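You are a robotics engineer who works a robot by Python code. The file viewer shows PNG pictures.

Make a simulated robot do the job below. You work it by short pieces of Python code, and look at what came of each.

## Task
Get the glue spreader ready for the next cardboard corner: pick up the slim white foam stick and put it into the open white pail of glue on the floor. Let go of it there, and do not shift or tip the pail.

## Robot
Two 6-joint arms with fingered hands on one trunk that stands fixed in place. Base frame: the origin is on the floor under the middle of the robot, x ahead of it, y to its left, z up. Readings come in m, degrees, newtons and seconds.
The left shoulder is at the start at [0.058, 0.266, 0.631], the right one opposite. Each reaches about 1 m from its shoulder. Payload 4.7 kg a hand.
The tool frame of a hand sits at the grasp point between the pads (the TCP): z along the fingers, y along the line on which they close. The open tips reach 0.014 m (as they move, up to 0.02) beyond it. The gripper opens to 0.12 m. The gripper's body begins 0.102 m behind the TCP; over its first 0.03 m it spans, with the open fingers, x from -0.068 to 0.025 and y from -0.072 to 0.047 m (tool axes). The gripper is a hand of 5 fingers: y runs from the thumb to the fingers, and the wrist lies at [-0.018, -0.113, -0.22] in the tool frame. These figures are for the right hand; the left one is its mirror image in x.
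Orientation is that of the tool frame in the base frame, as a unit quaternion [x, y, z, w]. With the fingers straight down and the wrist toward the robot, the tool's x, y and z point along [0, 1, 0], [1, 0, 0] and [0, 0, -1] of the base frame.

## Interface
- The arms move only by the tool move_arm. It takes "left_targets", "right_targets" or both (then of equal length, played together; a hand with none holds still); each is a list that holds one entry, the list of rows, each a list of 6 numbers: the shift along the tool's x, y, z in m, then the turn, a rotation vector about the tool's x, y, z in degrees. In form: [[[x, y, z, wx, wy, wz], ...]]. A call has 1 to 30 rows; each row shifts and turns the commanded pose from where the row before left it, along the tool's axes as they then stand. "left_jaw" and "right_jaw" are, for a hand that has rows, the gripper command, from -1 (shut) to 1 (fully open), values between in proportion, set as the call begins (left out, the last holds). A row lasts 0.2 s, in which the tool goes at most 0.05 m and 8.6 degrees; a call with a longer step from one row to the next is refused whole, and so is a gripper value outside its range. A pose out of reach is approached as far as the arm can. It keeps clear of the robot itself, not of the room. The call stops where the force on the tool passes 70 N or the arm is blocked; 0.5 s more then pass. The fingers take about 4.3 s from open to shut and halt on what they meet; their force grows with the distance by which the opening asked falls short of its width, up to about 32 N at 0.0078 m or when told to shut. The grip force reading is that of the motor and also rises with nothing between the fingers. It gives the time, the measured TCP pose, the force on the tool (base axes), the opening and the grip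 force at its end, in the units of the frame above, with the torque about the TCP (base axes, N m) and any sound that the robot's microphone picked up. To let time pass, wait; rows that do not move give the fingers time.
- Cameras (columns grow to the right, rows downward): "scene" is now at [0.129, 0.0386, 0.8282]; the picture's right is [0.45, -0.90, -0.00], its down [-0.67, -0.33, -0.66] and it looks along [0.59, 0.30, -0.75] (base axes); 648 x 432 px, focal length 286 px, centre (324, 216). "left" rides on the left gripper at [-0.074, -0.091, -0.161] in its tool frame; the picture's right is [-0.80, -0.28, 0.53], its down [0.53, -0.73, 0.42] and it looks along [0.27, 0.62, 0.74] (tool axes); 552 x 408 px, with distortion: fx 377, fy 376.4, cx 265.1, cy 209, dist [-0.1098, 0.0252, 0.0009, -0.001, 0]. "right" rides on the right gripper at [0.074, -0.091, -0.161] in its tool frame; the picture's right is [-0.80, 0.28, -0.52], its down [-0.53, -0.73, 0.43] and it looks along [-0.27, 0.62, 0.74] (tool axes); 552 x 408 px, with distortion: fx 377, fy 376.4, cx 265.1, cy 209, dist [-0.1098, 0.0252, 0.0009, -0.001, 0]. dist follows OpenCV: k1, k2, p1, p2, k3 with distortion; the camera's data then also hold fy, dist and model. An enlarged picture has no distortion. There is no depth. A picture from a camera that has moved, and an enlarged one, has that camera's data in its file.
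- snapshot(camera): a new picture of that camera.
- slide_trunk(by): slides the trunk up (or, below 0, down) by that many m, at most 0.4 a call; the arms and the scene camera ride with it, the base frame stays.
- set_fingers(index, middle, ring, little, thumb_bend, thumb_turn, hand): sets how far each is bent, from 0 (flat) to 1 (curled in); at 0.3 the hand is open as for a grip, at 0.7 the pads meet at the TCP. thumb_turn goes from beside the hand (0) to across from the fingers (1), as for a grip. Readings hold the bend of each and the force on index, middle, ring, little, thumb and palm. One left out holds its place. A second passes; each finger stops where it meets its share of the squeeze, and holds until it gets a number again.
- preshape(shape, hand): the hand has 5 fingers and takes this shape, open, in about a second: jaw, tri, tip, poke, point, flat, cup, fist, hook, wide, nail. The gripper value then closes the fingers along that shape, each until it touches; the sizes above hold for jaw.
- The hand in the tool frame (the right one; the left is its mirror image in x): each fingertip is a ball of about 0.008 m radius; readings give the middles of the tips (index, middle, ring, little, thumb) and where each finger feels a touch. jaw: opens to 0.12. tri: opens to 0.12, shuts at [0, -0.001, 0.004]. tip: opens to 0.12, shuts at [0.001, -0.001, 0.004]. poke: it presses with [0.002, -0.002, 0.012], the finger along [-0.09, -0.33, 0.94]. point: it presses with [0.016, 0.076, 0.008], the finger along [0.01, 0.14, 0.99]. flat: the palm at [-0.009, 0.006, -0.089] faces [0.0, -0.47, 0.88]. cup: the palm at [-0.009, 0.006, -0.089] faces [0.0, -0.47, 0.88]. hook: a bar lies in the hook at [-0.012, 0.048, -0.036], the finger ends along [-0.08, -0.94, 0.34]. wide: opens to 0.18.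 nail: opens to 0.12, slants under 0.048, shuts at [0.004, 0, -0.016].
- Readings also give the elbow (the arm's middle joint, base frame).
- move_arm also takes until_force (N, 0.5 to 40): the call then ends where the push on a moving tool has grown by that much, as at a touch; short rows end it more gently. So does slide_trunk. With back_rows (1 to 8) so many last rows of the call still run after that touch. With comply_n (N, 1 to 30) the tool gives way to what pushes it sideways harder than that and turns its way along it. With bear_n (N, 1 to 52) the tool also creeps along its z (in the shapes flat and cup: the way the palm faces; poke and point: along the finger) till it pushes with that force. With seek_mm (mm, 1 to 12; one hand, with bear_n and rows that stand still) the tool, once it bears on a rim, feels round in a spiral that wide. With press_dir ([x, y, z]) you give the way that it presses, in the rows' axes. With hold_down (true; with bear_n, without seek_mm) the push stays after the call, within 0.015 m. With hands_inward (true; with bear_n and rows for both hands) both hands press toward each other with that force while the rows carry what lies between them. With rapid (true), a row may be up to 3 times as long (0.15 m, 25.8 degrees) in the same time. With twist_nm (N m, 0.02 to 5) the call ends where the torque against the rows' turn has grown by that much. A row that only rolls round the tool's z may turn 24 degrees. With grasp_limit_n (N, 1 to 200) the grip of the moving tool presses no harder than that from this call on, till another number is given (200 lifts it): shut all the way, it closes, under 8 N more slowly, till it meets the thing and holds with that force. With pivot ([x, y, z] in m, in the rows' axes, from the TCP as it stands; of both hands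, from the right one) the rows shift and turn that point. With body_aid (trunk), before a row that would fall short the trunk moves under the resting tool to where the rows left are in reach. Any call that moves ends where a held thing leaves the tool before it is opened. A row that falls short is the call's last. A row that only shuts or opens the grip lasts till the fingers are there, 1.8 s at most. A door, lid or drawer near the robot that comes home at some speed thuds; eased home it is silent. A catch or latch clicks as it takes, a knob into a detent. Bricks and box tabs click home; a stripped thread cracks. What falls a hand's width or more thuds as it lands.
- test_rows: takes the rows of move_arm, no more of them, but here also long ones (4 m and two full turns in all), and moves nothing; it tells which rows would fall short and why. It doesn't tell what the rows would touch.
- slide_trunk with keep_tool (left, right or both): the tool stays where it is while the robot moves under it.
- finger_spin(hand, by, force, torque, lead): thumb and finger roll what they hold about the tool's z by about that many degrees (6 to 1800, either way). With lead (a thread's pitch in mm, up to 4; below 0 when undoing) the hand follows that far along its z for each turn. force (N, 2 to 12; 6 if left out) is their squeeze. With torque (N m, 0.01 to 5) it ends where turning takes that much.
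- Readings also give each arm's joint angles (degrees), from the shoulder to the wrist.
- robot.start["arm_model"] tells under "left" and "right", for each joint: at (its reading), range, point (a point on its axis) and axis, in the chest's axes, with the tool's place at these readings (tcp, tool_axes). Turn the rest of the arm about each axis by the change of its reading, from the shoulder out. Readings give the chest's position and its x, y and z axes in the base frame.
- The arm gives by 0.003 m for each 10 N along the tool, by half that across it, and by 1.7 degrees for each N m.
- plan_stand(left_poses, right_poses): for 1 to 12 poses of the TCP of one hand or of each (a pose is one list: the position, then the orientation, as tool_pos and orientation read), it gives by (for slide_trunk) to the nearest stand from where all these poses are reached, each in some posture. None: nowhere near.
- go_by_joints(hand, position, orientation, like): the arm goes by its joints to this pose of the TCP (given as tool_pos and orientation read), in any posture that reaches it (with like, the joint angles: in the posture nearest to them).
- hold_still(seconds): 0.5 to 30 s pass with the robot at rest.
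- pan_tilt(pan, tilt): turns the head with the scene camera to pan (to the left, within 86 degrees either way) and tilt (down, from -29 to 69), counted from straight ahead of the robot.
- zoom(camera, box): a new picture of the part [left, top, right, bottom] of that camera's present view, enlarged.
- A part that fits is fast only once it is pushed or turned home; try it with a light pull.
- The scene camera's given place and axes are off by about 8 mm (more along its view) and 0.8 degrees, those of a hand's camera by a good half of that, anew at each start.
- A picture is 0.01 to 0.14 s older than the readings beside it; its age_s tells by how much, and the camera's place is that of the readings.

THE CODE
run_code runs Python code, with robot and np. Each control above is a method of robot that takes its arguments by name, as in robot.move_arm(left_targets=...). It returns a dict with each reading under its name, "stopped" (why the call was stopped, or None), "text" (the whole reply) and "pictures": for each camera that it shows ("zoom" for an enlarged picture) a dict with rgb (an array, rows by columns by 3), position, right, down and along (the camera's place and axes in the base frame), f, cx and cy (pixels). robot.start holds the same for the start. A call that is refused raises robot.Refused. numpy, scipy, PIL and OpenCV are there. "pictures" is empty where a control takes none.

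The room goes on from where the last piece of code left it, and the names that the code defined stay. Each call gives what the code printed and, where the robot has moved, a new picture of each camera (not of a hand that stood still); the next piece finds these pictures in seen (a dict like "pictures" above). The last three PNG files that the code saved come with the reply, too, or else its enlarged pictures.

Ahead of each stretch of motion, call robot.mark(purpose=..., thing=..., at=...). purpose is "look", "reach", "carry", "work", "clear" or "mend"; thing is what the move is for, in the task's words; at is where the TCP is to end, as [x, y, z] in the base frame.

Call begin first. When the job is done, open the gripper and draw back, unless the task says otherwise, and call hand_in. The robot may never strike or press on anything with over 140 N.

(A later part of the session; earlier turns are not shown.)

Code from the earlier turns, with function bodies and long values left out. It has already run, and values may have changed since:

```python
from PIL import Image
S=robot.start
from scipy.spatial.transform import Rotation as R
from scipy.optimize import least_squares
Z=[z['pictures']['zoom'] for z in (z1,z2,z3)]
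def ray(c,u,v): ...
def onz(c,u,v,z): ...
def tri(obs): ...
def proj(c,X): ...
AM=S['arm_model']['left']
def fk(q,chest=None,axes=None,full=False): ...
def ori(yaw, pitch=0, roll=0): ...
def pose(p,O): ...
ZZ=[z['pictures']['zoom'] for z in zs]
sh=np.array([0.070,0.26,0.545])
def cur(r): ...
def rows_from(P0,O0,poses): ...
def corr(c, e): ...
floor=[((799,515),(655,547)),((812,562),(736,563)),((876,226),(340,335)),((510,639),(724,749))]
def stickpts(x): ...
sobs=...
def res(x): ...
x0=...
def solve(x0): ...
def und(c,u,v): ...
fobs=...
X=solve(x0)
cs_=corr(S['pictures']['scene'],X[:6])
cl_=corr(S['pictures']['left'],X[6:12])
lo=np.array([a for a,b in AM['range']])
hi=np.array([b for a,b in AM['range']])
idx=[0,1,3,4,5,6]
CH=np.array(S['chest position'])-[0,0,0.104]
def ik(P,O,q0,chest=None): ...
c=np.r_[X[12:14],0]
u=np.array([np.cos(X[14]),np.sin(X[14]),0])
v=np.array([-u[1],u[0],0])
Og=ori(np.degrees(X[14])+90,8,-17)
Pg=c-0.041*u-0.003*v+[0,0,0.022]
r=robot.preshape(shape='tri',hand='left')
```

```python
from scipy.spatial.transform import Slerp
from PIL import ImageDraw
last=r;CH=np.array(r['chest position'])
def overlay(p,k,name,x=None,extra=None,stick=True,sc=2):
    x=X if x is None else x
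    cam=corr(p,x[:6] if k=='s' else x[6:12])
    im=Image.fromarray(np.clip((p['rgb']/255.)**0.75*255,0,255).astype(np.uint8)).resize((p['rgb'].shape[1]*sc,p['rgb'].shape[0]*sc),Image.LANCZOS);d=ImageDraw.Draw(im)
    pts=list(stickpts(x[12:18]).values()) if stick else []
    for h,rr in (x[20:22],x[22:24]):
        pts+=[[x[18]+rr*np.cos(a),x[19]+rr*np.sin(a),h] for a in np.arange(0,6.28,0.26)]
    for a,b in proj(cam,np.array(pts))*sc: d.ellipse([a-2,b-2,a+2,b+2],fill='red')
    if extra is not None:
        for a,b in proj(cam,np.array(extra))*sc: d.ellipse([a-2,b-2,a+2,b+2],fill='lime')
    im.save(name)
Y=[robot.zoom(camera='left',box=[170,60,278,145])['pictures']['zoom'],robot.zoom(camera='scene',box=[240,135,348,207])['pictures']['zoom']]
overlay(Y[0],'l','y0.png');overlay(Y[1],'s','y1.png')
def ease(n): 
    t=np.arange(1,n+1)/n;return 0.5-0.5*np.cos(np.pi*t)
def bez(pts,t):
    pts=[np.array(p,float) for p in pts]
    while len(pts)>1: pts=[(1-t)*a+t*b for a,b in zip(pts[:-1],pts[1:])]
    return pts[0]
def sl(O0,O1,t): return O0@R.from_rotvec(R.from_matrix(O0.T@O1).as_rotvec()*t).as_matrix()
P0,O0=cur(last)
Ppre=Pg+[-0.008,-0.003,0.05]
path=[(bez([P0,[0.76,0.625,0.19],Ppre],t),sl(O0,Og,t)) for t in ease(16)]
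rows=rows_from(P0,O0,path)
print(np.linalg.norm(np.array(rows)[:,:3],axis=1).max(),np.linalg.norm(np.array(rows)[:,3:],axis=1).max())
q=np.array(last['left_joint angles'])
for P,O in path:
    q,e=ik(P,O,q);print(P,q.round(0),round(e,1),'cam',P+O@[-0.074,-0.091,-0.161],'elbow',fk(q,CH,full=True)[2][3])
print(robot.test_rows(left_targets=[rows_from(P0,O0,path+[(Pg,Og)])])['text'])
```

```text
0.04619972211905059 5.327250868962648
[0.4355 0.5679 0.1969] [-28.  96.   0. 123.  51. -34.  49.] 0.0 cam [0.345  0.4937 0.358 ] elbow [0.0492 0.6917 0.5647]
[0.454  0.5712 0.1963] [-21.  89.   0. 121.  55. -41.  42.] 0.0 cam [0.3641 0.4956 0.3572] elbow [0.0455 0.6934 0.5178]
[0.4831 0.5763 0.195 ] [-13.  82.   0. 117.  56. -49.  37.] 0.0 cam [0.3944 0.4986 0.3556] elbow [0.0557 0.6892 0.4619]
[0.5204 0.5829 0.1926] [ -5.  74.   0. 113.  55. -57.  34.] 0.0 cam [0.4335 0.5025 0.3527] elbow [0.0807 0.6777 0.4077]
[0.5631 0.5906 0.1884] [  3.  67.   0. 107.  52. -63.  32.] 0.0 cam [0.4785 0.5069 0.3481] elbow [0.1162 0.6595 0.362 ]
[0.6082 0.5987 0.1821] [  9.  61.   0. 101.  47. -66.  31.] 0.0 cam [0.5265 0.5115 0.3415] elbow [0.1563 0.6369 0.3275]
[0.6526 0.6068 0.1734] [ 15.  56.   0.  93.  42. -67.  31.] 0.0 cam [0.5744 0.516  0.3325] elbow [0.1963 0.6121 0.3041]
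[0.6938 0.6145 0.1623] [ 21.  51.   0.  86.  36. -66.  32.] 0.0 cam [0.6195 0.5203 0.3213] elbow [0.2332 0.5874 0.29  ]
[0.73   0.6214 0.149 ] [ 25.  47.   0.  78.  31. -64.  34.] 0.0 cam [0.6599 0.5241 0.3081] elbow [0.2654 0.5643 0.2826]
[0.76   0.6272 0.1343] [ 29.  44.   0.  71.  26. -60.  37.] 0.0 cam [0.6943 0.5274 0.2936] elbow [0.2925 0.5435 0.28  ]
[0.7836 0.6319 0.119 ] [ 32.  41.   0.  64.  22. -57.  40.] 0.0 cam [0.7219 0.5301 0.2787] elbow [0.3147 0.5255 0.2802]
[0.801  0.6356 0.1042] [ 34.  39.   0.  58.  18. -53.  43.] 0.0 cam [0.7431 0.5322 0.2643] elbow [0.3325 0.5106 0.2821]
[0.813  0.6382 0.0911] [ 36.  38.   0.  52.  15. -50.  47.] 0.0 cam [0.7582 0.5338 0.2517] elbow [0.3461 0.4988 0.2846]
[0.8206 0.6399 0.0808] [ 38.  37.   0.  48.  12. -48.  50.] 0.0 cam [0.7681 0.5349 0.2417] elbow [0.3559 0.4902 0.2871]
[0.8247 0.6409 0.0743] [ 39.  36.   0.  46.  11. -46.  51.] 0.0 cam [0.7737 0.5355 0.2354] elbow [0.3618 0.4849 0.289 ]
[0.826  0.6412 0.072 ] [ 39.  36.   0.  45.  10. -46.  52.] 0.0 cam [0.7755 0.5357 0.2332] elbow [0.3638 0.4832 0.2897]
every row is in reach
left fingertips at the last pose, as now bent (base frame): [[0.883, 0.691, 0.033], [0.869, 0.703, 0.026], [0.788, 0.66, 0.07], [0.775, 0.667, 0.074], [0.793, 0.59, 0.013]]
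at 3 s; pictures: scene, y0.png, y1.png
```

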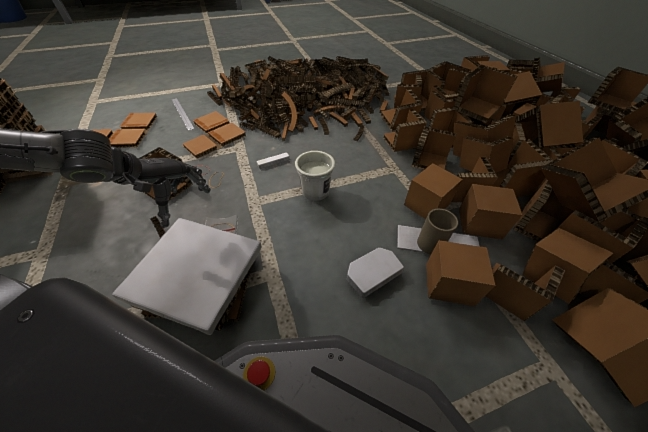

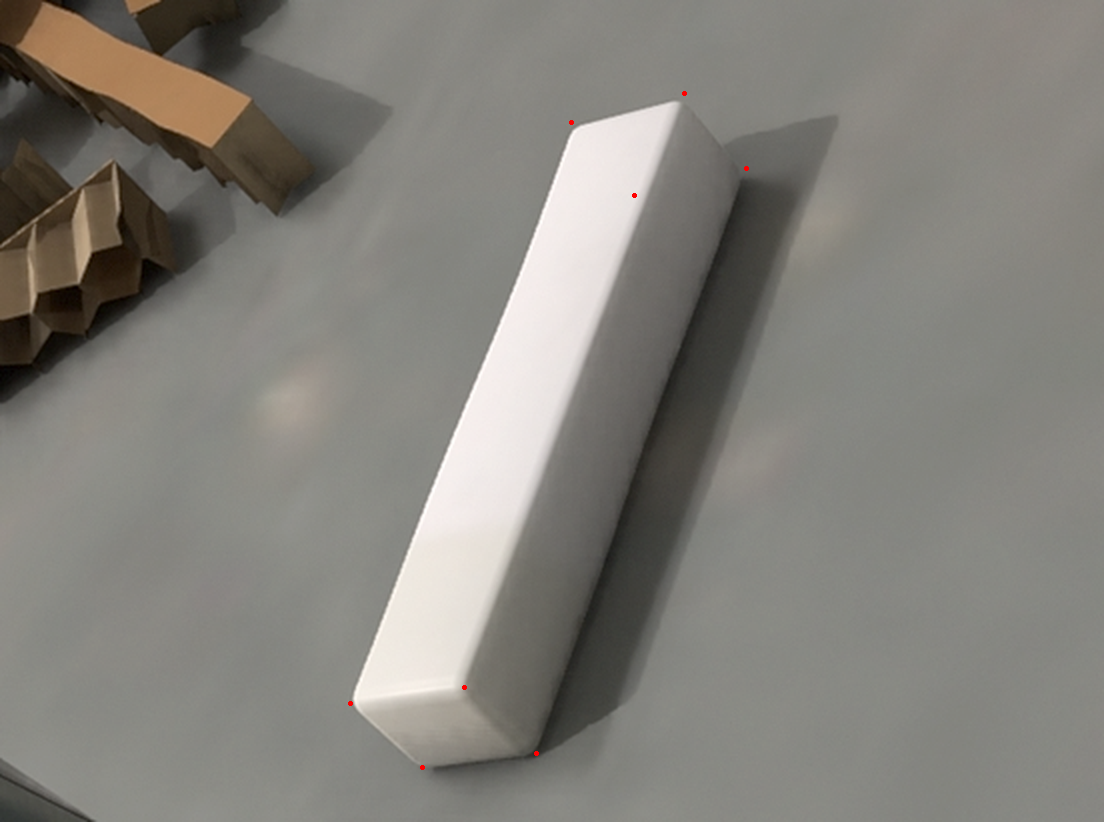

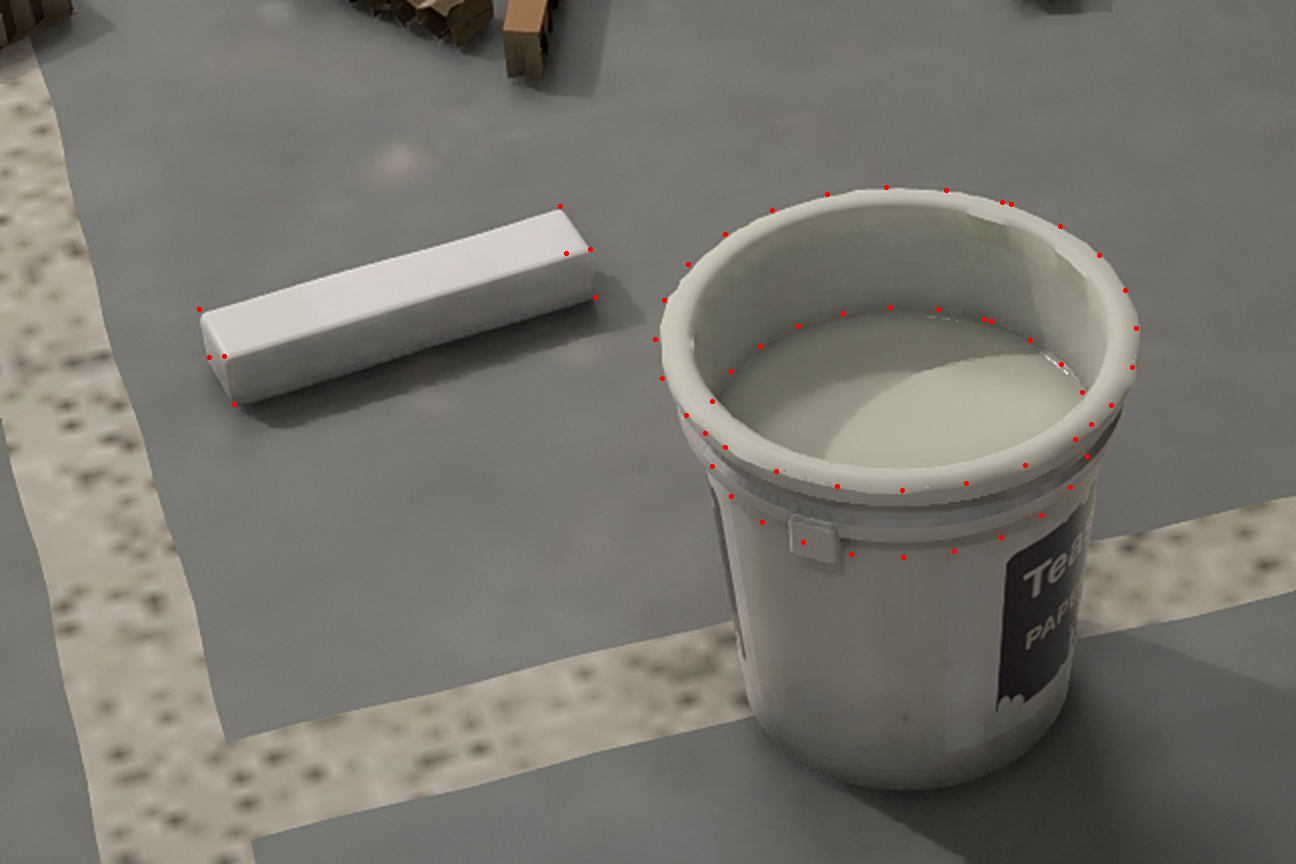

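```python
robot.mark(purpose='reach',thing='slim white foam stick',at=[float(x) for x in Pg])
last=robot.move_arm(left_targets=[rows],left_jaw=-0.1)
def show(r): print('stopped',r['stopped']);print('\n'.join(l for l in r['text'].split('\n') if not l.startswith('right')))
show(last)
Y2=robot.zoom(camera='left',box=[150,60,552,357])['pictures']['zoom']
P0,O0=cur(last)
tips=P0+np.array(last['left_fingertips'])@O0.T
print(tips)
overlay(Y2,'l','y2.png',extra=tips)
```

```text
stopped None
t: 7.0
left_tool_pos: [0.8245, 0.6412, 0.0724]
left_orientation: [0.328, 0.93, 0.02, 0.162]
left_force: [-0.4, 0.4, 0.7]
left_moment: [0.0, 0.0, 0.02]
left_opening: 0.0529
left_grasp_force: 0.0
left_shape: tri
left_bend: [0.52, 0.52, 0.95, 0.96, 0.53, 1.0]
left_finger forces: [0.0, 0.1, 0.1, 0.0, 0.0, 0.1]
left_fingertips: [[-0.0103, 0.035, 0.0052], [0.0096, 0.0353, 0.006], [0.0295, -0.0078, -0.065], [0.0435, -0.0102, -0.0733], [0.0, -0.036, 0.0042]]
left_joint angles: [38.6, 36.3, 0.0, 46.1, 10.4, -46.3, 51.9]
left_elbow: [0.3639, 0.4838, 0.2855]
left joints allow a turn about the tool's z of: [30.0, -40.0]
trunk travel left (down, up): [-0.001, 0.939]
chest position: [0.0029, -0.0002, 0.5237]
chest axes: [[1.0, 0.0, -0.0046], [0.0, 1.0, 0.0], [0.0046, 0.0, 1.0]]
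head pan, tilt: [26.5, 48.2]
[[0.8548 0.6619 0.0755]
 [0.8407 0.6744 0.069 ]
 [0.7777 0.6578 0.1243]
 [0.7634 0.6651 0.1278]
 [0.8041 0.6127 0.0633]]
at 7 s; pictures: scene, left, y2.png
```

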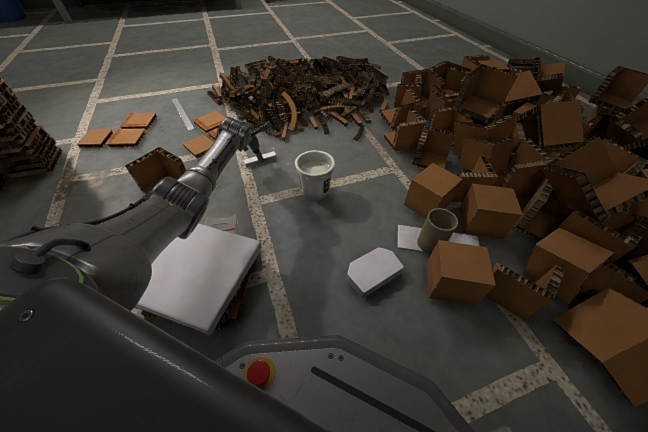

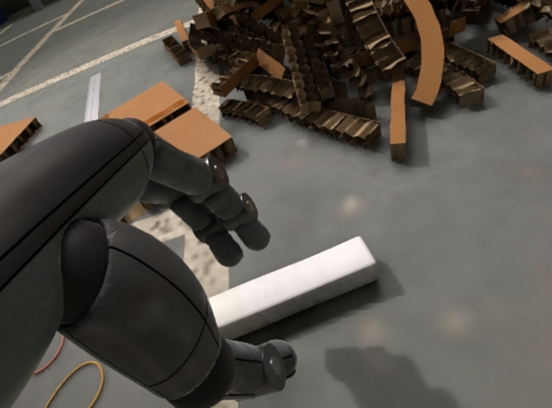

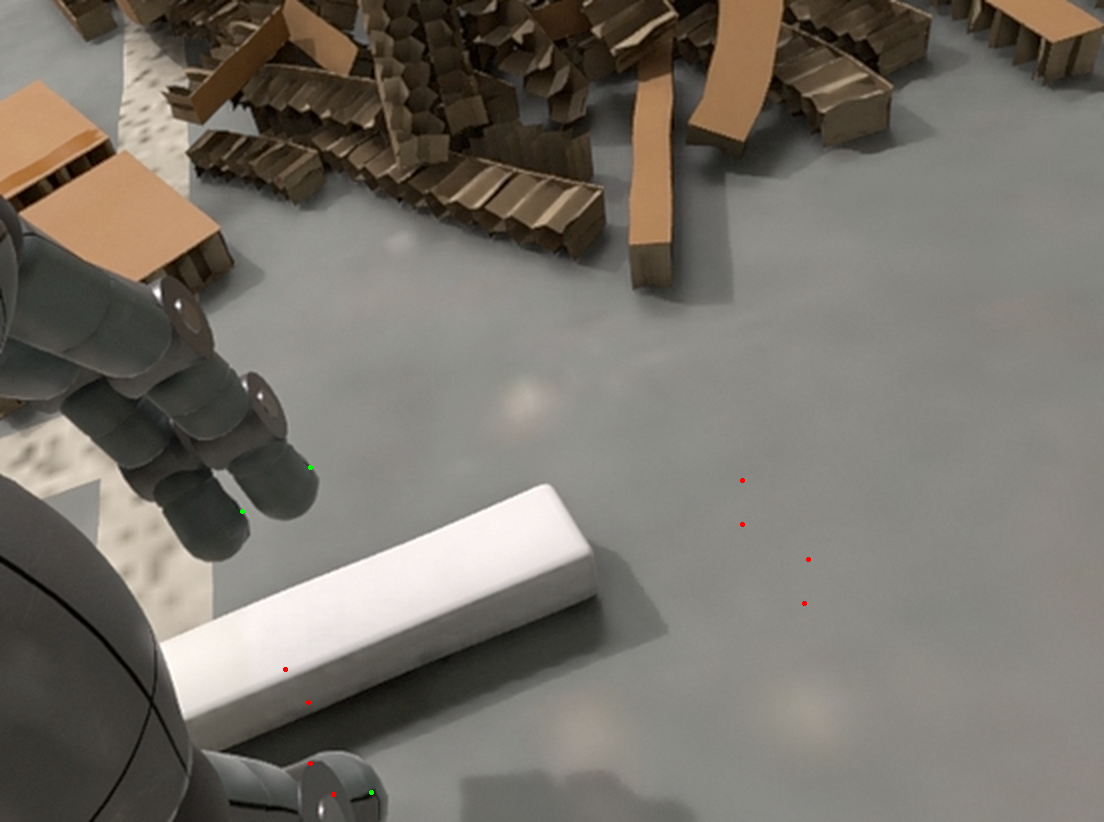

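```python
print({a:b for a,b in Y2.items() if a!='rgb'})
print({a:b for a,b in seen['left'].items() if a!='rgb'})
print('far top +',tri([(Z[0],235,101),(Z[1],294,73),(Y[0],573/2,127/2),(Y[1],562/2,207/2),(Y2,549/2,481/2)]))
print('far top -',tri([(Z[0],248,123),(Z[1],351,63),(Y[0],682/2,99/2),(Y[1],592/2,250/2),(Y2,594/2,550/2)]))
print('far bot -',tri([(Z[0],249,145),(Z[1],376,96),(Y[0],742/2,175/2),(Y[1],595/2,299/2),(Y2,597/2,595/2)]))
print('spot',tri([(ZZ[0],438,113),(ZZ[1],170,167.5),(Y[0],292/2,402/2),(Y[1],397/2,163/2),(Y2,526/2,402/2)]))
Y3=robot.zoom(camera='scene',box=[205,110,313,182])['pictures']['zoom']
overlay(Y3,'s','y3.png',extra=tips)
```

```text
{'position': array([0.7748, 0.5357, 0.2329]), 'right': array([ 0.5846, -0.7504, -0.3084]), 'down': array([-0.7008, -0.2755, -0.6579]), 'along': array([ 0.4088,  0.6007, -0.6871]), 'f': 480.1, 'cx': 152.7, 'cy': 206.7, 'age_s': 0.133}
{'position': array([0.7748, 0.5357, 0.2329]), 'right': array([ 0.5846, -0.7504, -0.3084]), 'down': array([-0.7008, -0.2755, -0.6579]), 'along': array([ 0.4088,  0.6007, -0.6871]), 'f': 377.0, 'cx': 265.1, 'cy': 209.0, 'fy': 376.4, 'dist': array([-0.1098,  0.0252,  0.0009, -0.001 ,  0.    ]), 'model': 'radial', 'age_s': 0.133}
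far top + (array([0.8924, 0.5927, 0.0514]), [np.float64(0.010829608158449166), np.float64(0.007892561843424337), np.float64(0.01184815965595506), np.float64(0.009417915423976854), np.float64(0.029218349055246045)])
far top - (array([0.8823, 0.5753, 0.0471]), [np.float64(0.00938783939572942), np.float64(0.009310357300908362), np.float64(0.011597869225363044), np.float64(0.009129665785360038), np.float64(0.031092850650612035)])
far bot - (array([0.8819, 0.576 , 0.0282]), [np.float64(0.008799155283686107), np.float64(0.009145202280795219), np.float64(0.011378174734920745), np.float64(0.00905527738044441), np.float64(0.031595596224473846)])
spot (array([0.929 , 0.6684, 0.019 ]), [np.float64(0.009153965612994691), np.float64(0.0034610587288185376), np.float64(0.006600019733884333), np.float64(0.006662487193146882), np.float64(0.009852242325818855)])
at 7 s; pictures: y3.png
```

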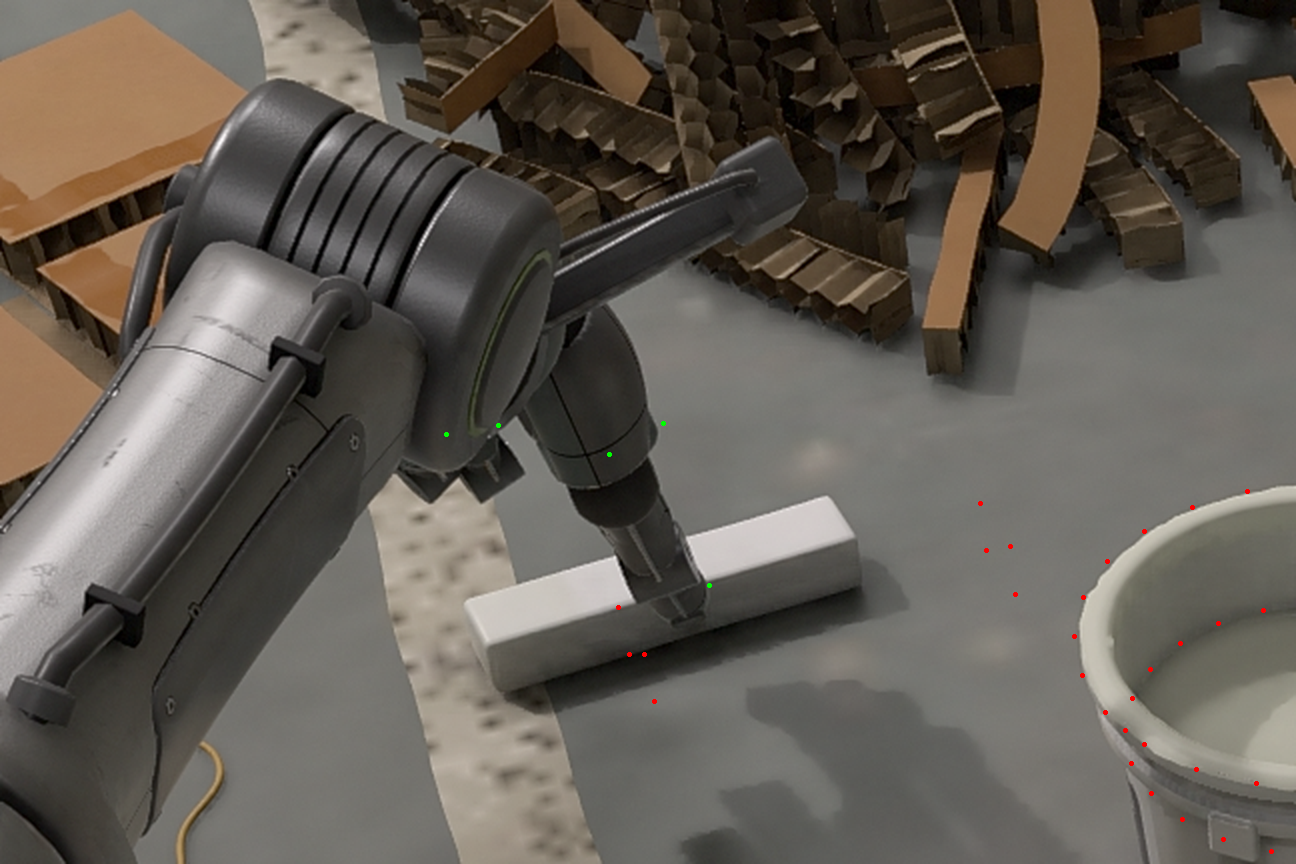

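```python
Y4=robot.zoom(camera='left',box=[150,190,420,400])['pictures']['zoom']
Y5=robot.zoom(camera='scene',box=[205,110,313,182])['pictures']['zoom']
print(np.abs(Y5['rgb'].astype(int)-Y3['rgb']).mean(),np.abs(Y5['rgb'].astype(int)-Y3['rgb']).max())
print({a:b for a,b in Y5.items() if a!='rgb'})
overlay(Y4,'l','y4.png',extra=tips,stick=False)
overlay(Y5,'s','y5.png',extra=tips,stick=False)
```

```text
0.7941624752324341 6
{'position': array([0.1299, 0.0382, 0.7244]), 'right': array([ 0.4457, -0.8952, -0.0021]), 'down': array([-0.6704, -0.3322, -0.6634]), 'along': array([ 0.5932,  0.2971, -0.7482]), 'f': 1714.7, 'cx': 714.0, 'cy': 636.0, 'age_s': 0.116}
at 7 s; pictures: y4.png, y5.png
```

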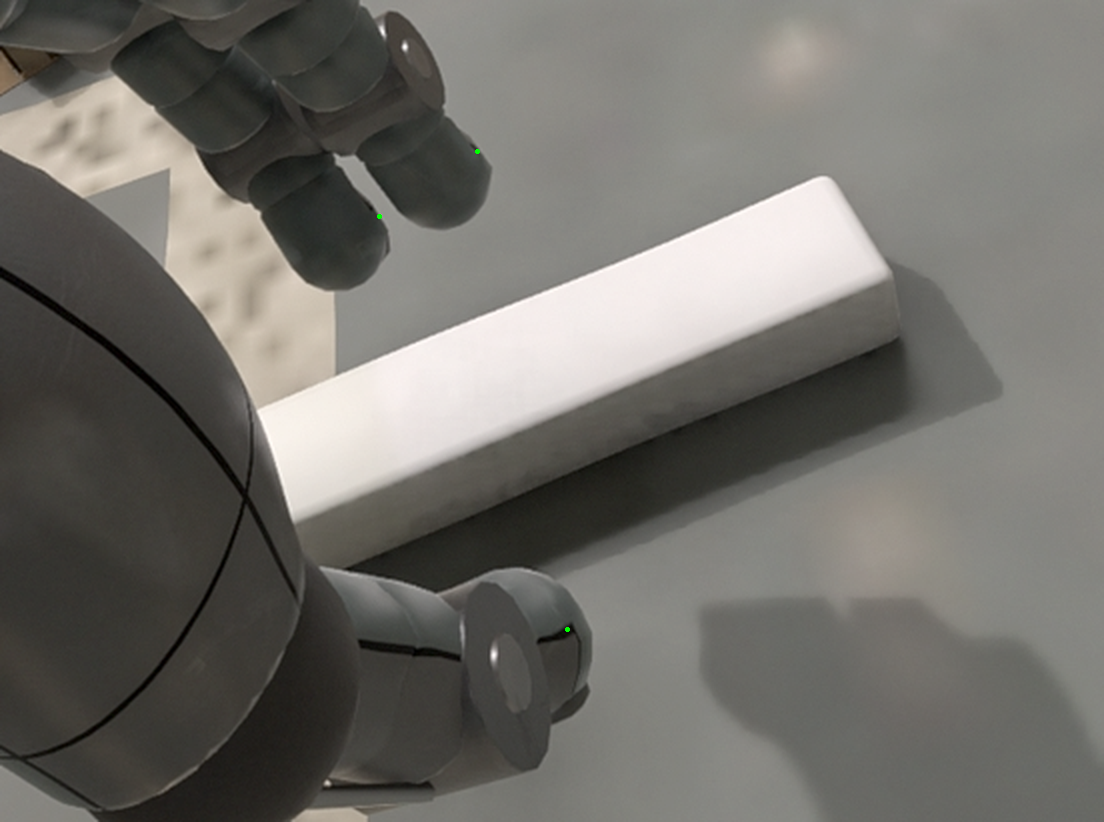

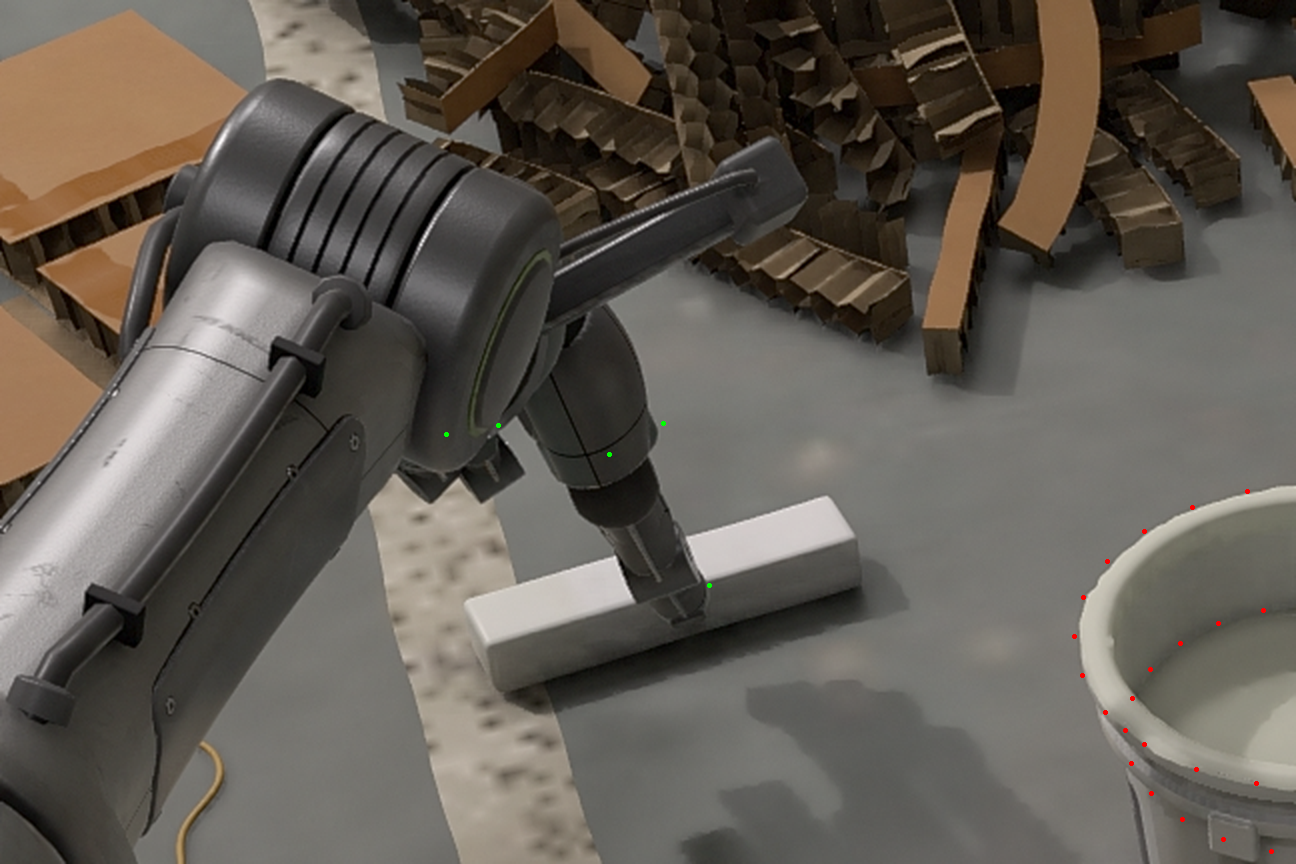

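```python
h=lambda a,b:np.array([a,b])/2
sobs+= [('l',Y[0],(-1,1,1),h(351,702)),('l',Y[0],(-1,-1,1),h(464,690)),('l',Y[0],(1,1,1),h(573,127)),('l',Y[0],(1,-1,1),h(682,99)),('l',Y[0],(-1,-1,0),h(536,754)),('l',Y[0],(-1,1,0),h(422,768)),
        ('s',Y[1],(-1,1,1),h(200,313)),('s',Y[1],(1,1,1),h(562,207)),('s',Y[1],(1,-1,0),h(595,299)),('s',Y[1],(-1,-1,0),h(235,405))]
s2obs=[('l',Y4,(1,1,1),h(828,172)),('l',Y4,(1,-1,1),h(895,273)),('l',Y4,(1,-1,0),h(901,339)),
       ('s',Y3,(-1,1,1),h(463,599)),('s',Y3,(-1,-1,1),h(488,645)),('s',Y3,(-1,-1,0),h(499,693)),('s',Y3,(1,1,1),h(829,493)),('s',Y3,(1,-1,1),h(859,538)),('s',Y3,(1,-1,0),h(862,586))]
eobs=[('l',Y4,(1,1),h(260,408)),('l',Y4,(-1,0),h(350,567)),('l',Y4,(-1,1),h(298,523))]
tobs=[('l',Y4,tips[0],h(443,180),.005),('l',Y4,tips[1],h(338,241),.005),('l',Y4,tips[4],h(528,630),.008),('s',Y3,tips[4],h(683,598),.002)]
pobs=[[('l',Z[1],(123,42)),('l',Y[0],h(251,97)),('s',Y[1],h(541,32)),('l',Y2,h(671,242)),('s',Y3,h(962,329)),('s',Z[0],(223,12))],
      [('l',Z[1],(104,66)),('l',Y[0],h(213,148)),('s',Y[1],h(503,31)),('l',Y2,h(629,244)),('s',Y3,h(923,328)),('s',Z[0],(205,12))],
      [('l',Z[1],(132,96)),('l',Y[0],h(277,214)),('s',Y[1],h(507,77)),('l',Y2,h(632,288)),('s',Y3,h(927,374)),('s',Z[0],(207,33))],
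      [('l',Y2,h(688,124)),('s',Y3,h(1000,227)),('l',ZZ[1],h(279,202)),('s',ZZ[0],h(961,110))],
      [('l',Y2,h(744,142)),('s',Y3,h(1047,251)),('l',ZZ[1],h(307,190)),('s',ZZ[0],h(984,122))],
      [('l',Y4,h(170,168)),('s',ZZ[0],h(665,248))]]
n0=len(X)
def res2(x):
    out=[res(x[:n0])];E={'s':x[:6],'l':x[6:12]}
    sp=stickpts(np.r_[x[n0:n0+3],x[15:18]]);Q=x[n0+3:].reshape(-1,3)
    for k,cam,key,uv in s2obs: out.append((proj(corr(cam,E[k]),sp[key])[0]-uv)/cam['f']/(0.0012 if k=='s' else 0.003))
    for k,cam,(j,kk),uv in eobs:
        a,b=proj(corr(cam,E[k]),[sp[(-1,j,kk)],sp[(1,j,kk)]]);d=(b-a)/np.linalg.norm(b-a);w=uv-a
        out.append([(d[0]*w[1]-d[1]*w[0])/cam['f']/0.003])
    for k,cam,P,uv,s in tobs: out.append((proj(corr(cam,E[k]),P)[0]-uv)/cam['f']/s)
    for P,ob in zip(Q,pobs):
        for k,cam,uv in ob: out.append((proj(corr(cam,E[k]),P)[0]-uv)/cam['f']/0.002)
    return np.concatenate(out)
x1=np.r_[X,0.83,0.655,-0.65,np.array([tri([(cam,*uv) for k,cam,uv in ob])[0] for ob in pobs]).ravel()]
s=least_squares(res2,x1,x_scale=0.01);sd=np.sqrt(np.diag(np.linalg.inv(s.jac.T@s.jac)));X2=s.x
print(2*s.cost,len(s.fun),np.abs(s.fun).max());print('cam',X2[:12]);print('old stick',X2[12:18]);print('new',X2[n0:n0+3],np.degrees(X2[n0+2]),sd[n0:n0+3]);print('pail',X2[18:25],sd[18:25]);print(X2[n0+3:].reshape(-1,3))
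X=X2[:n0].copy();X[12:15]=X2[n0:n0+3]
overlay(Y4,'l','y4.png',extra=tips);overlay(Y5,'s','y5.png',extra=tips)
```

```text
40.79272201786382 208 1.6211769781849839
cam [ 0.0033  0.0016 -0.0051 -0.0076  0.0136  0.0062  0.0048 -0.0032 -0.0046
  0.001   0.      0.001 ]
old stick [ 0.8724  0.6138 -0.6536  0.1278  0.0269  0.0198]
new [ 0.8549  0.6631 -0.6507] -37.2826171568559 [0.0008 0.0008 0.0066]
pail [0.7963 0.3864 0.1302 0.0666 0.0964 0.0547 0.0505] [0.0019 0.0013 0.0014 0.0005 0.0021 0.0015 0.0014]
[[ 1.0168  0.6451  0.0204]
 [ 1.0123  0.6574  0.0202]
 [ 1.0119  0.6577  0.0007]
 [ 1.0828  0.6675  0.0186]
 [ 1.0843  0.6479  0.0121]
 [ 0.8633  0.7973 -0.0025]]
at 7 s; pictures: y4.png, y5.png
```

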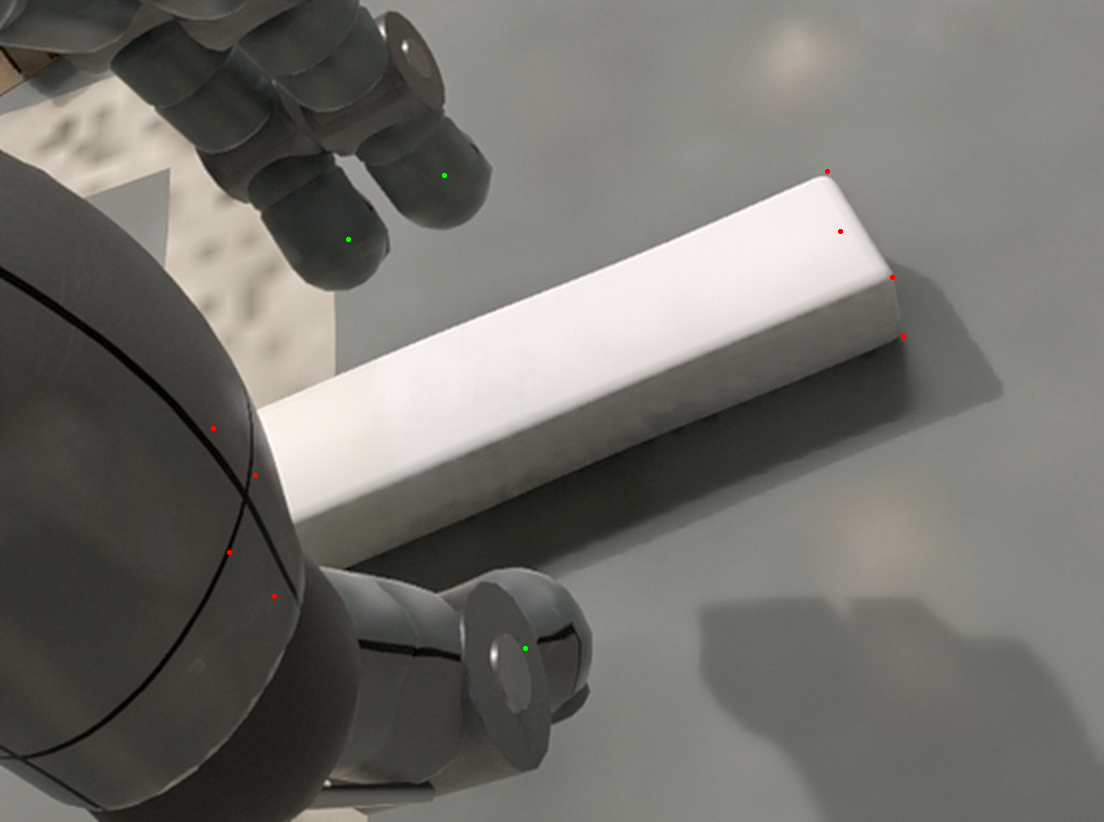

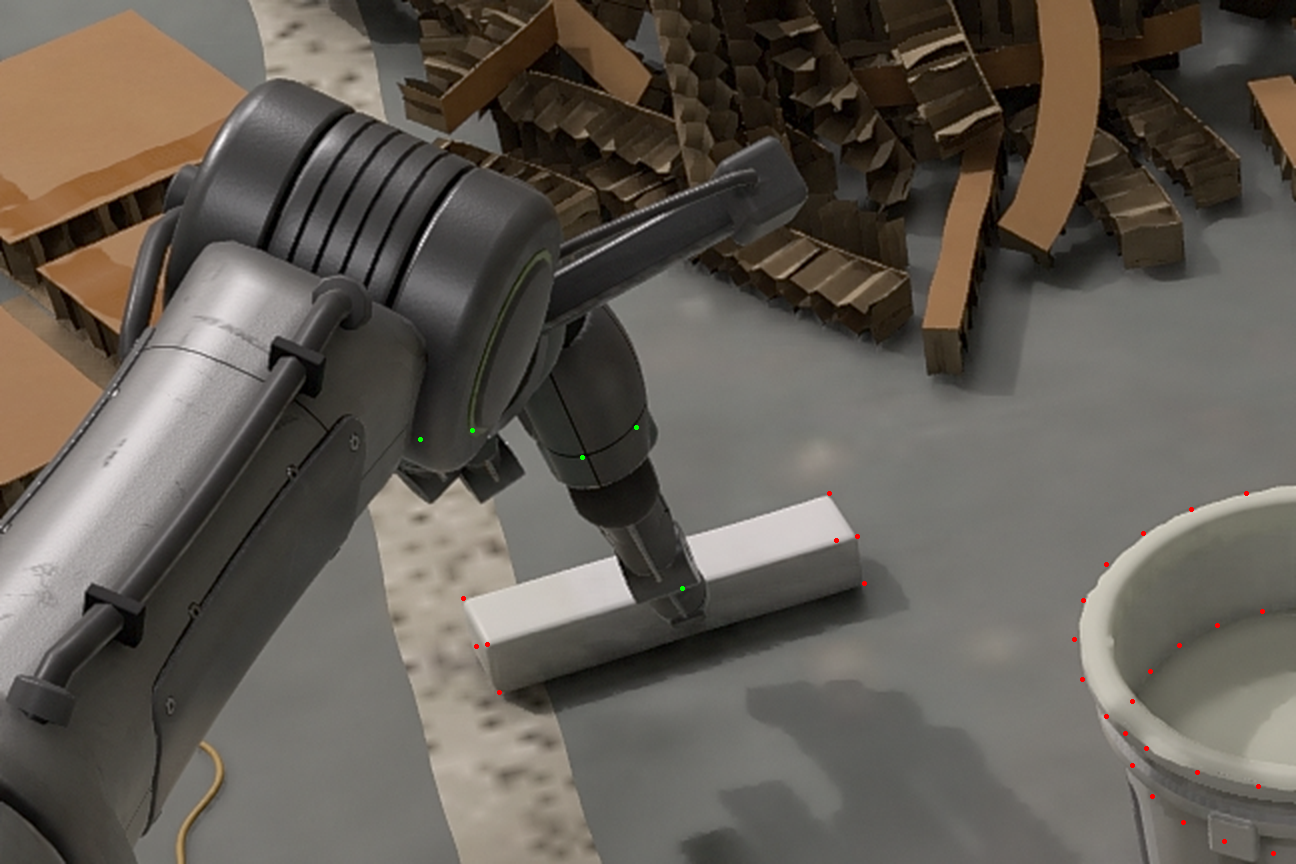

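```python
c=np.r_[X[12:14],0];u=np.array([np.cos(X[14]),np.sin(X[14]),0]);v=np.array([-u[1],u[0],0])
CH=np.array(last['chest position']);P0,O0=cur(last)
to=np.array(last['left_fingertips'])[[0,1,4]];tc=to.copy();tc[:,1]=[0.0215,0.0215,-0.0225]
yaw=np.degrees(X[14])+90
for pitch,roll,off in ((8,-17,.004),(10,-17,.004),(10,-15,.006),(12,-15,.004),(12,-15,.006),(12,-12,.006),(14,-15,.005)):
    O=ori(yaw,pitch,roll)
    z=0.0105-(O@to[2])[2]
    P=c-0.041*u-off*v+[0,0,z]
    q,e=ik(P,O,last['left_joint angles'])
    t=robot.test_rows(left_targets=[rows_from(P0,O0,[(P,O)])])['text'].split('\n')[0]
    T=P+tc@O.T
    print(pitch,roll,off,P,q.round(0),round(e,1),np.linalg.norm(P+O@[0.018,-0.113,-0.22]-sh).round(4),'z',T[:,2],'s',(T-c)@u,t[:60])
```

```text
8 -17 0.004 [0.8198 0.6848 0.0195] [ 50.  36.   0.  10.  19. -22.  38.] 0.2 0.7782 z [0.0205 0.014  0.0124] s [-0.0296 -0.0484 -0.0398] every row is in reach
10 -17 0.004 [0.8198 0.6848 0.0207] [ 45.  36.   0.  21.  13. -26.  45.] 0.0 0.7744 z [0.0225 0.016  0.0128] s [-0.0296 -0.0484 -0.0398] every row is in reach
10 -15 0.006 [0.8186 0.6832 0.0207] [ 45.  36.   0.  22.  10. -29.  47.] 0.0 0.7736 z [0.0222 0.0163 0.0128] s [-0.0297 -0.0487 -0.0399] every row is in reach
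12 -15 0.004 [0.8198 0.6848 0.022 ] [ 43.  35.   0.  25.   6. -28.  51.] 0.0 0.7718 z [0.0241 0.0183 0.0133] s [-0.0297 -0.0487 -0.0399] every row is in reach
12 -15 0.006 [0.8186 0.6832 0.022 ] [ 42.  35.   0.  26.   6. -29.  51.] 0.0 0.7701 z [0.0241 0.0183 0.0133] s [-0.0297 -0.0487 -0.0399] every row is in reach
12 -12 0.006 [0.8186 0.6832 0.022 ] [ 44.  35.   0.  25.   2. -31.  52.] 0.0 0.7718 z [0.0236 0.0188 0.0133] s [-0.0298 -0.0491 -0.0401] every row is in reach
14 -15 0.005 [0.8192 0.684  0.0231] [ 41.  35.   0.  29.   2. -29.  54.] 0.0 0.7678 z [0.0261 0.0203 0.0138] s [-0.0297 -0.0487 -0.0399] every row is in reach
at 7 s; pictures: scene
```

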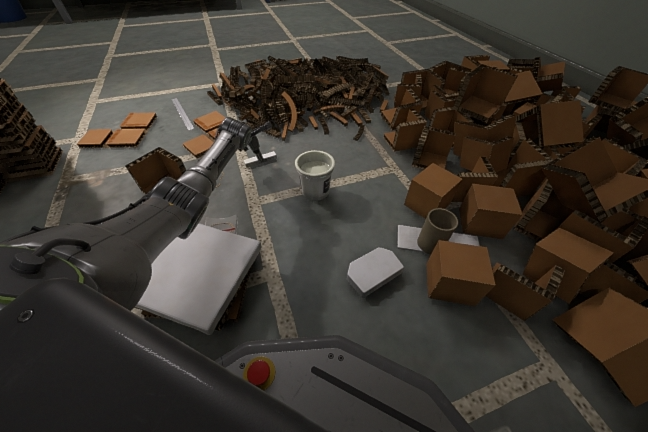

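```python
Og=ori(yaw,8.5,-14)
Pg=c-0.043*u-0.007*v+[0,0,0.0097-(Og@to[2])[2]]
Pab=Pg+0.002*v+[0,0,0.045]
path=[(bez([P0,Pab+[0,0,0.008],Pab,Pg],t),sl(O0,Og,t)) for t in ease(9)]
for P,O in path:
    T=P+to@O.T;print(P,'v',(T-c)@v,'z',T[:,2])
rows=rows_from(P0,O0,path)
t=robot.test_rows(left_targets=[rows])['text'];print(t)
if t.startswith('every row'):
    robot.mark(purpose='reach',thing='slim white foam stick',at=[float(x) for x in Pg])
    last=robot.move_arm(left_targets=[rows]);show(last)
    P0,O0=cur(last);tips=P0+np.array(last['left_fingertips'])@O0.T
    print(Pg,P0,'s',(tips-c)@u,'v',(tips-c)@v,'z',tips[:,2])
    Y6=robot.zoom(camera='left',box=[150,130,510,400])['pictures']['zoom']
    Y7=robot.zoom(camera='scene',box=[205,120,313,192])['pictures']['zoom']
    overlay(Y6,'l','y6.png',extra=tips);overlay(Y7,'s','y7.png',extra=tips)
```

```text
[0.8239 0.6451 0.0723] v [ 0.0017  0.0031 -0.0682] z [0.0754 0.069  0.0632]
[0.8224 0.6549 0.0719] v [ 0.0086  0.01   -0.0613] z [0.0749 0.0686 0.0627]
[0.8205 0.6666 0.0702] v [ 0.0168  0.0181 -0.0531] z [0.0732 0.067  0.061 ]
[0.819  0.6762 0.066 ] v [ 0.0235  0.0248 -0.0464] z [0.0689 0.0628 0.0567]
[0.8179 0.6818 0.058 ] v [ 0.0274  0.0286 -0.0426] z [0.0608 0.0549 0.0487]
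[0.8172 0.6838 0.0463] v [ 0.0286  0.0298 -0.0413] z [0.0491 0.0433 0.037 ]
[0.8168 0.684  0.0334] v [ 0.0286  0.0297 -0.0414] z [0.0361 0.0305 0.024 ]
[0.8165 0.6837 0.023 ] v [ 0.0282  0.0293 -0.0418] z [0.0257 0.0202 0.0137]
[0.8164 0.6836 0.0191] v [ 0.028   0.0291 -0.042 ] z [0.0217 0.0162 0.0097]
every row is in reach
left fingertips at the last pose, as now bent (base frame): [[0.847, 0.705, 0.023], [0.832, 0.717, 0.018], [0.773, 0.697, 0.075], [0.759, 0.704, 0.079], [0.797, 0.655, 0.012]]
stopped None
t: 9.3
left_tool_pos: [0.8207, 0.6855, 0.0201]
left_orientation: [0.321, 0.936, 0.029, 0.14]
left_force: [-0.7, 0.0, 2.0]
left_moment: [-0.02, 0.07, 0.01]
left_opening: 0.0529
left_grasp_force: 0.0
left_shape: tri
left_bend: [0.52, 0.52, 0.95, 0.96, 0.53, 1.0]
left_finger forces: [0.0, 0.0, 0.0, 0.0, 2.2, 0.0]
left_fingertips: [[-0.0103, 0.035, 0.0052], [0.0096, 0.0353, 0.006], [0.0295, -0.0078, -0.065], [0.0435, -0.0102, -0.0733], [0.0, -0.036, 0.0042]]
left_touch: [-, -, -, -, [0.0062, -0.0395, 0.0139]]
left_joint angles: [47.7, 35.9, 0.0, 16.9, 11.4, -27.8, 44.9]
left_elbow: [0.4072, 0.47, 0.3353]
left joints allow a turn about the tool's z of: [10.0, 0.0]
trunk travel left (down, up): [-0.001, 0.939]
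chest position: [0.0028, -0.0003, 0.5238]
chest axes: [[1.0, 0.0001, -0.0044], [-0.0001, 1.0, 0.0002], [0.0044, -0.0002, 1.0]]
head pan, tilt: [26.5, 48.2]
[0.8164 0.6836 0.0191] [0.8207 0.6855 0.0201] s [-0.0298 -0.0489 -0.0852 -0.1008 -0.0395] v [ 0.0322  0.0331 -0.019  -0.0222 -0.0379] z [0.0227 0.0171 0.0741 0.0783 0.0109]
at 9 s; pictures: scene, left, y6.png, y7.png
```

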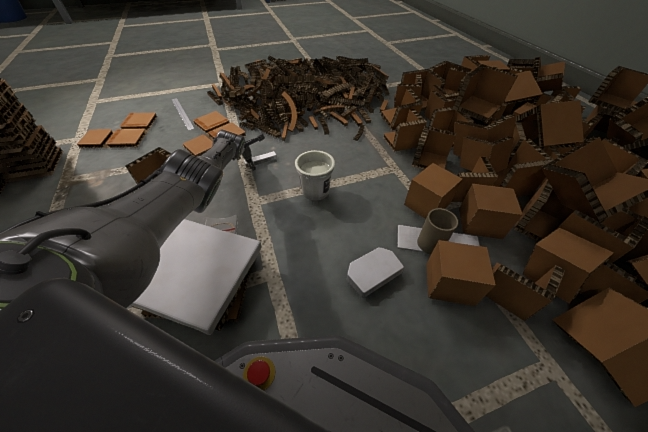

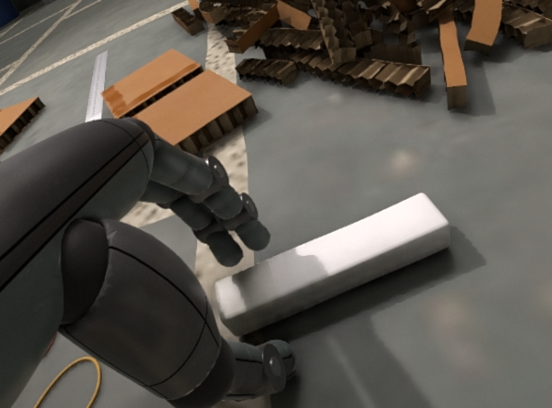

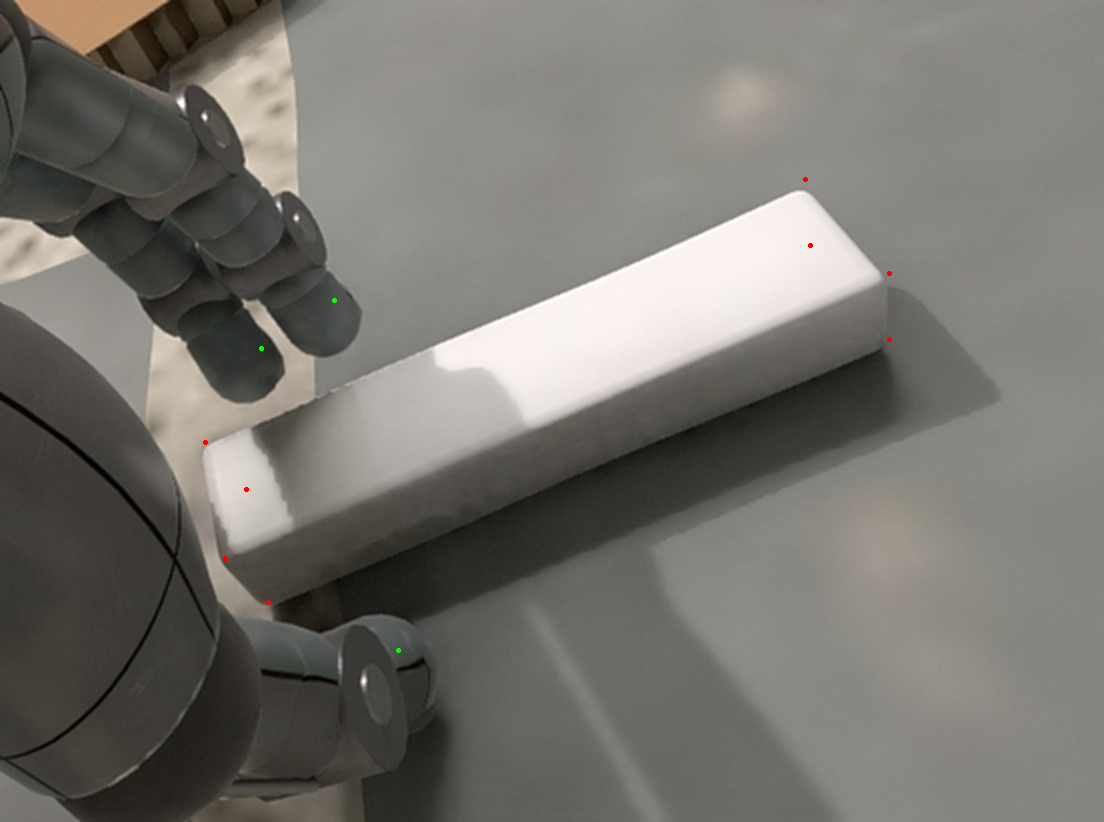

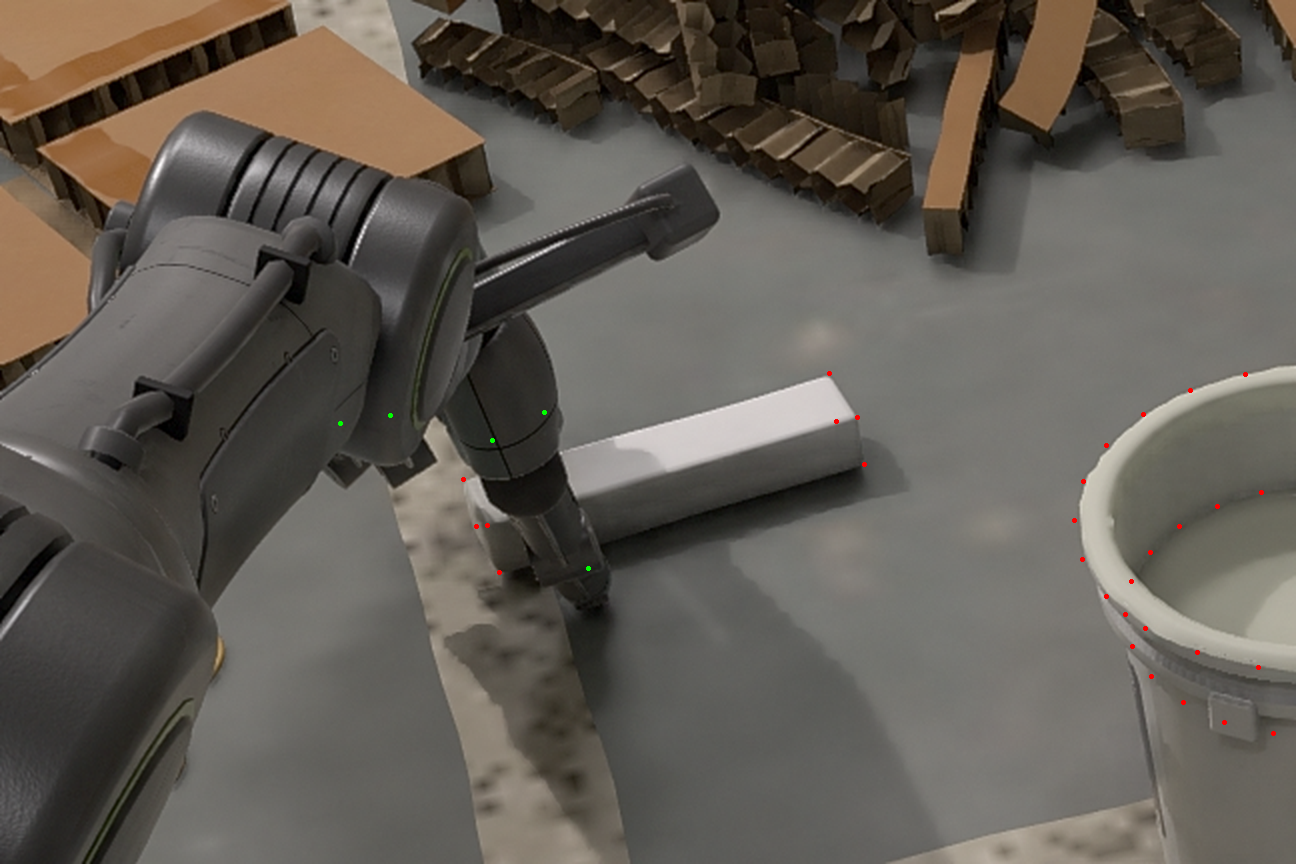

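```python
last=robot.move_arm(left_targets=[[[0,0,0,0,0,0]]],left_jaw=-1,grasp_limit_n=10);show(last)
P0,O0=cur(last);tips=P0+np.array(last['left_fingertips'])@O0.T
print(P0,'s',(tips-c)@u,'v',(tips-c)@v,'z',tips[:,2])
Y6=robot.zoom(camera='left',box=[150,130,510,400])['pictures']['zoom']
Y7=robot.zoom(camera='scene',box=[205,120,313,192])['pictures']['zoom']
overlay(Y6,'l','y6.png',extra=tips);overlay(Y7,'s','y7.png',extra=tips)
```

```text
stopped None
t: 11.7
left_tool_pos: [0.8184, 0.6847, 0.02]
left_orientation: [0.321, 0.936, 0.029, 0.14]
left_force: [0.0, -0.4, 0.3]
left_mean force: [-0.28, -0.28, 1.09]
left_moment: [0.0, -0.05, 0.02]
left_opening: 0.0223
left_grasp_force: 9.6
left_shape: tri
left_bend: [0.62, 0.63, 1.0, 1.0, 0.62, 1.0]
left_finger forces: [6.1, 4.6, 0.0, 0.1, 10.7, 0.1]
left_fingertips: [[-0.0111, 0.0193, 0.0046], [0.0108, 0.019, 0.0041], [0.0293, -0.008, -0.0737], [0.0429, -0.009, -0.081], [-0.0004, -0.0228, 0.0043]]
left_touch: [[-0.0111, 0.0135, 0.0039], [0.0109, 0.0119, 0.0038], -, -, [-0.0005, -0.0169, 0.0054]]
left_joint angles: [47.7, 35.8, 0.0, 16.8, 11.1, -27.7, 45.1]
left_elbow: [0.4072, 0.47, 0.3353]
left joints allow a turn about the tool's z of: [10.0, 0.0]
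trunk travel left (down, up): [-0.001, 0.939]
chest position: [0.0029, -0.0002, 0.5237]
chest axes: [[1.0, 0.0, -0.0047], [0.0, 1.0, 0.0], [0.0047, 0.0, 1.0]]
head pan, tilt: [26.5, 48.2]
[0.8184 0.6847 0.02  ] s [-0.0304 -0.0517 -0.0885 -0.1035 -0.0405] v [ 0.0145  0.0148 -0.0225 -0.0241 -0.0269] z [0.0211 0.0162 0.0824 0.0859 0.0127]
at 12 s; pictures: scene, left, y6.png, y7.png
```

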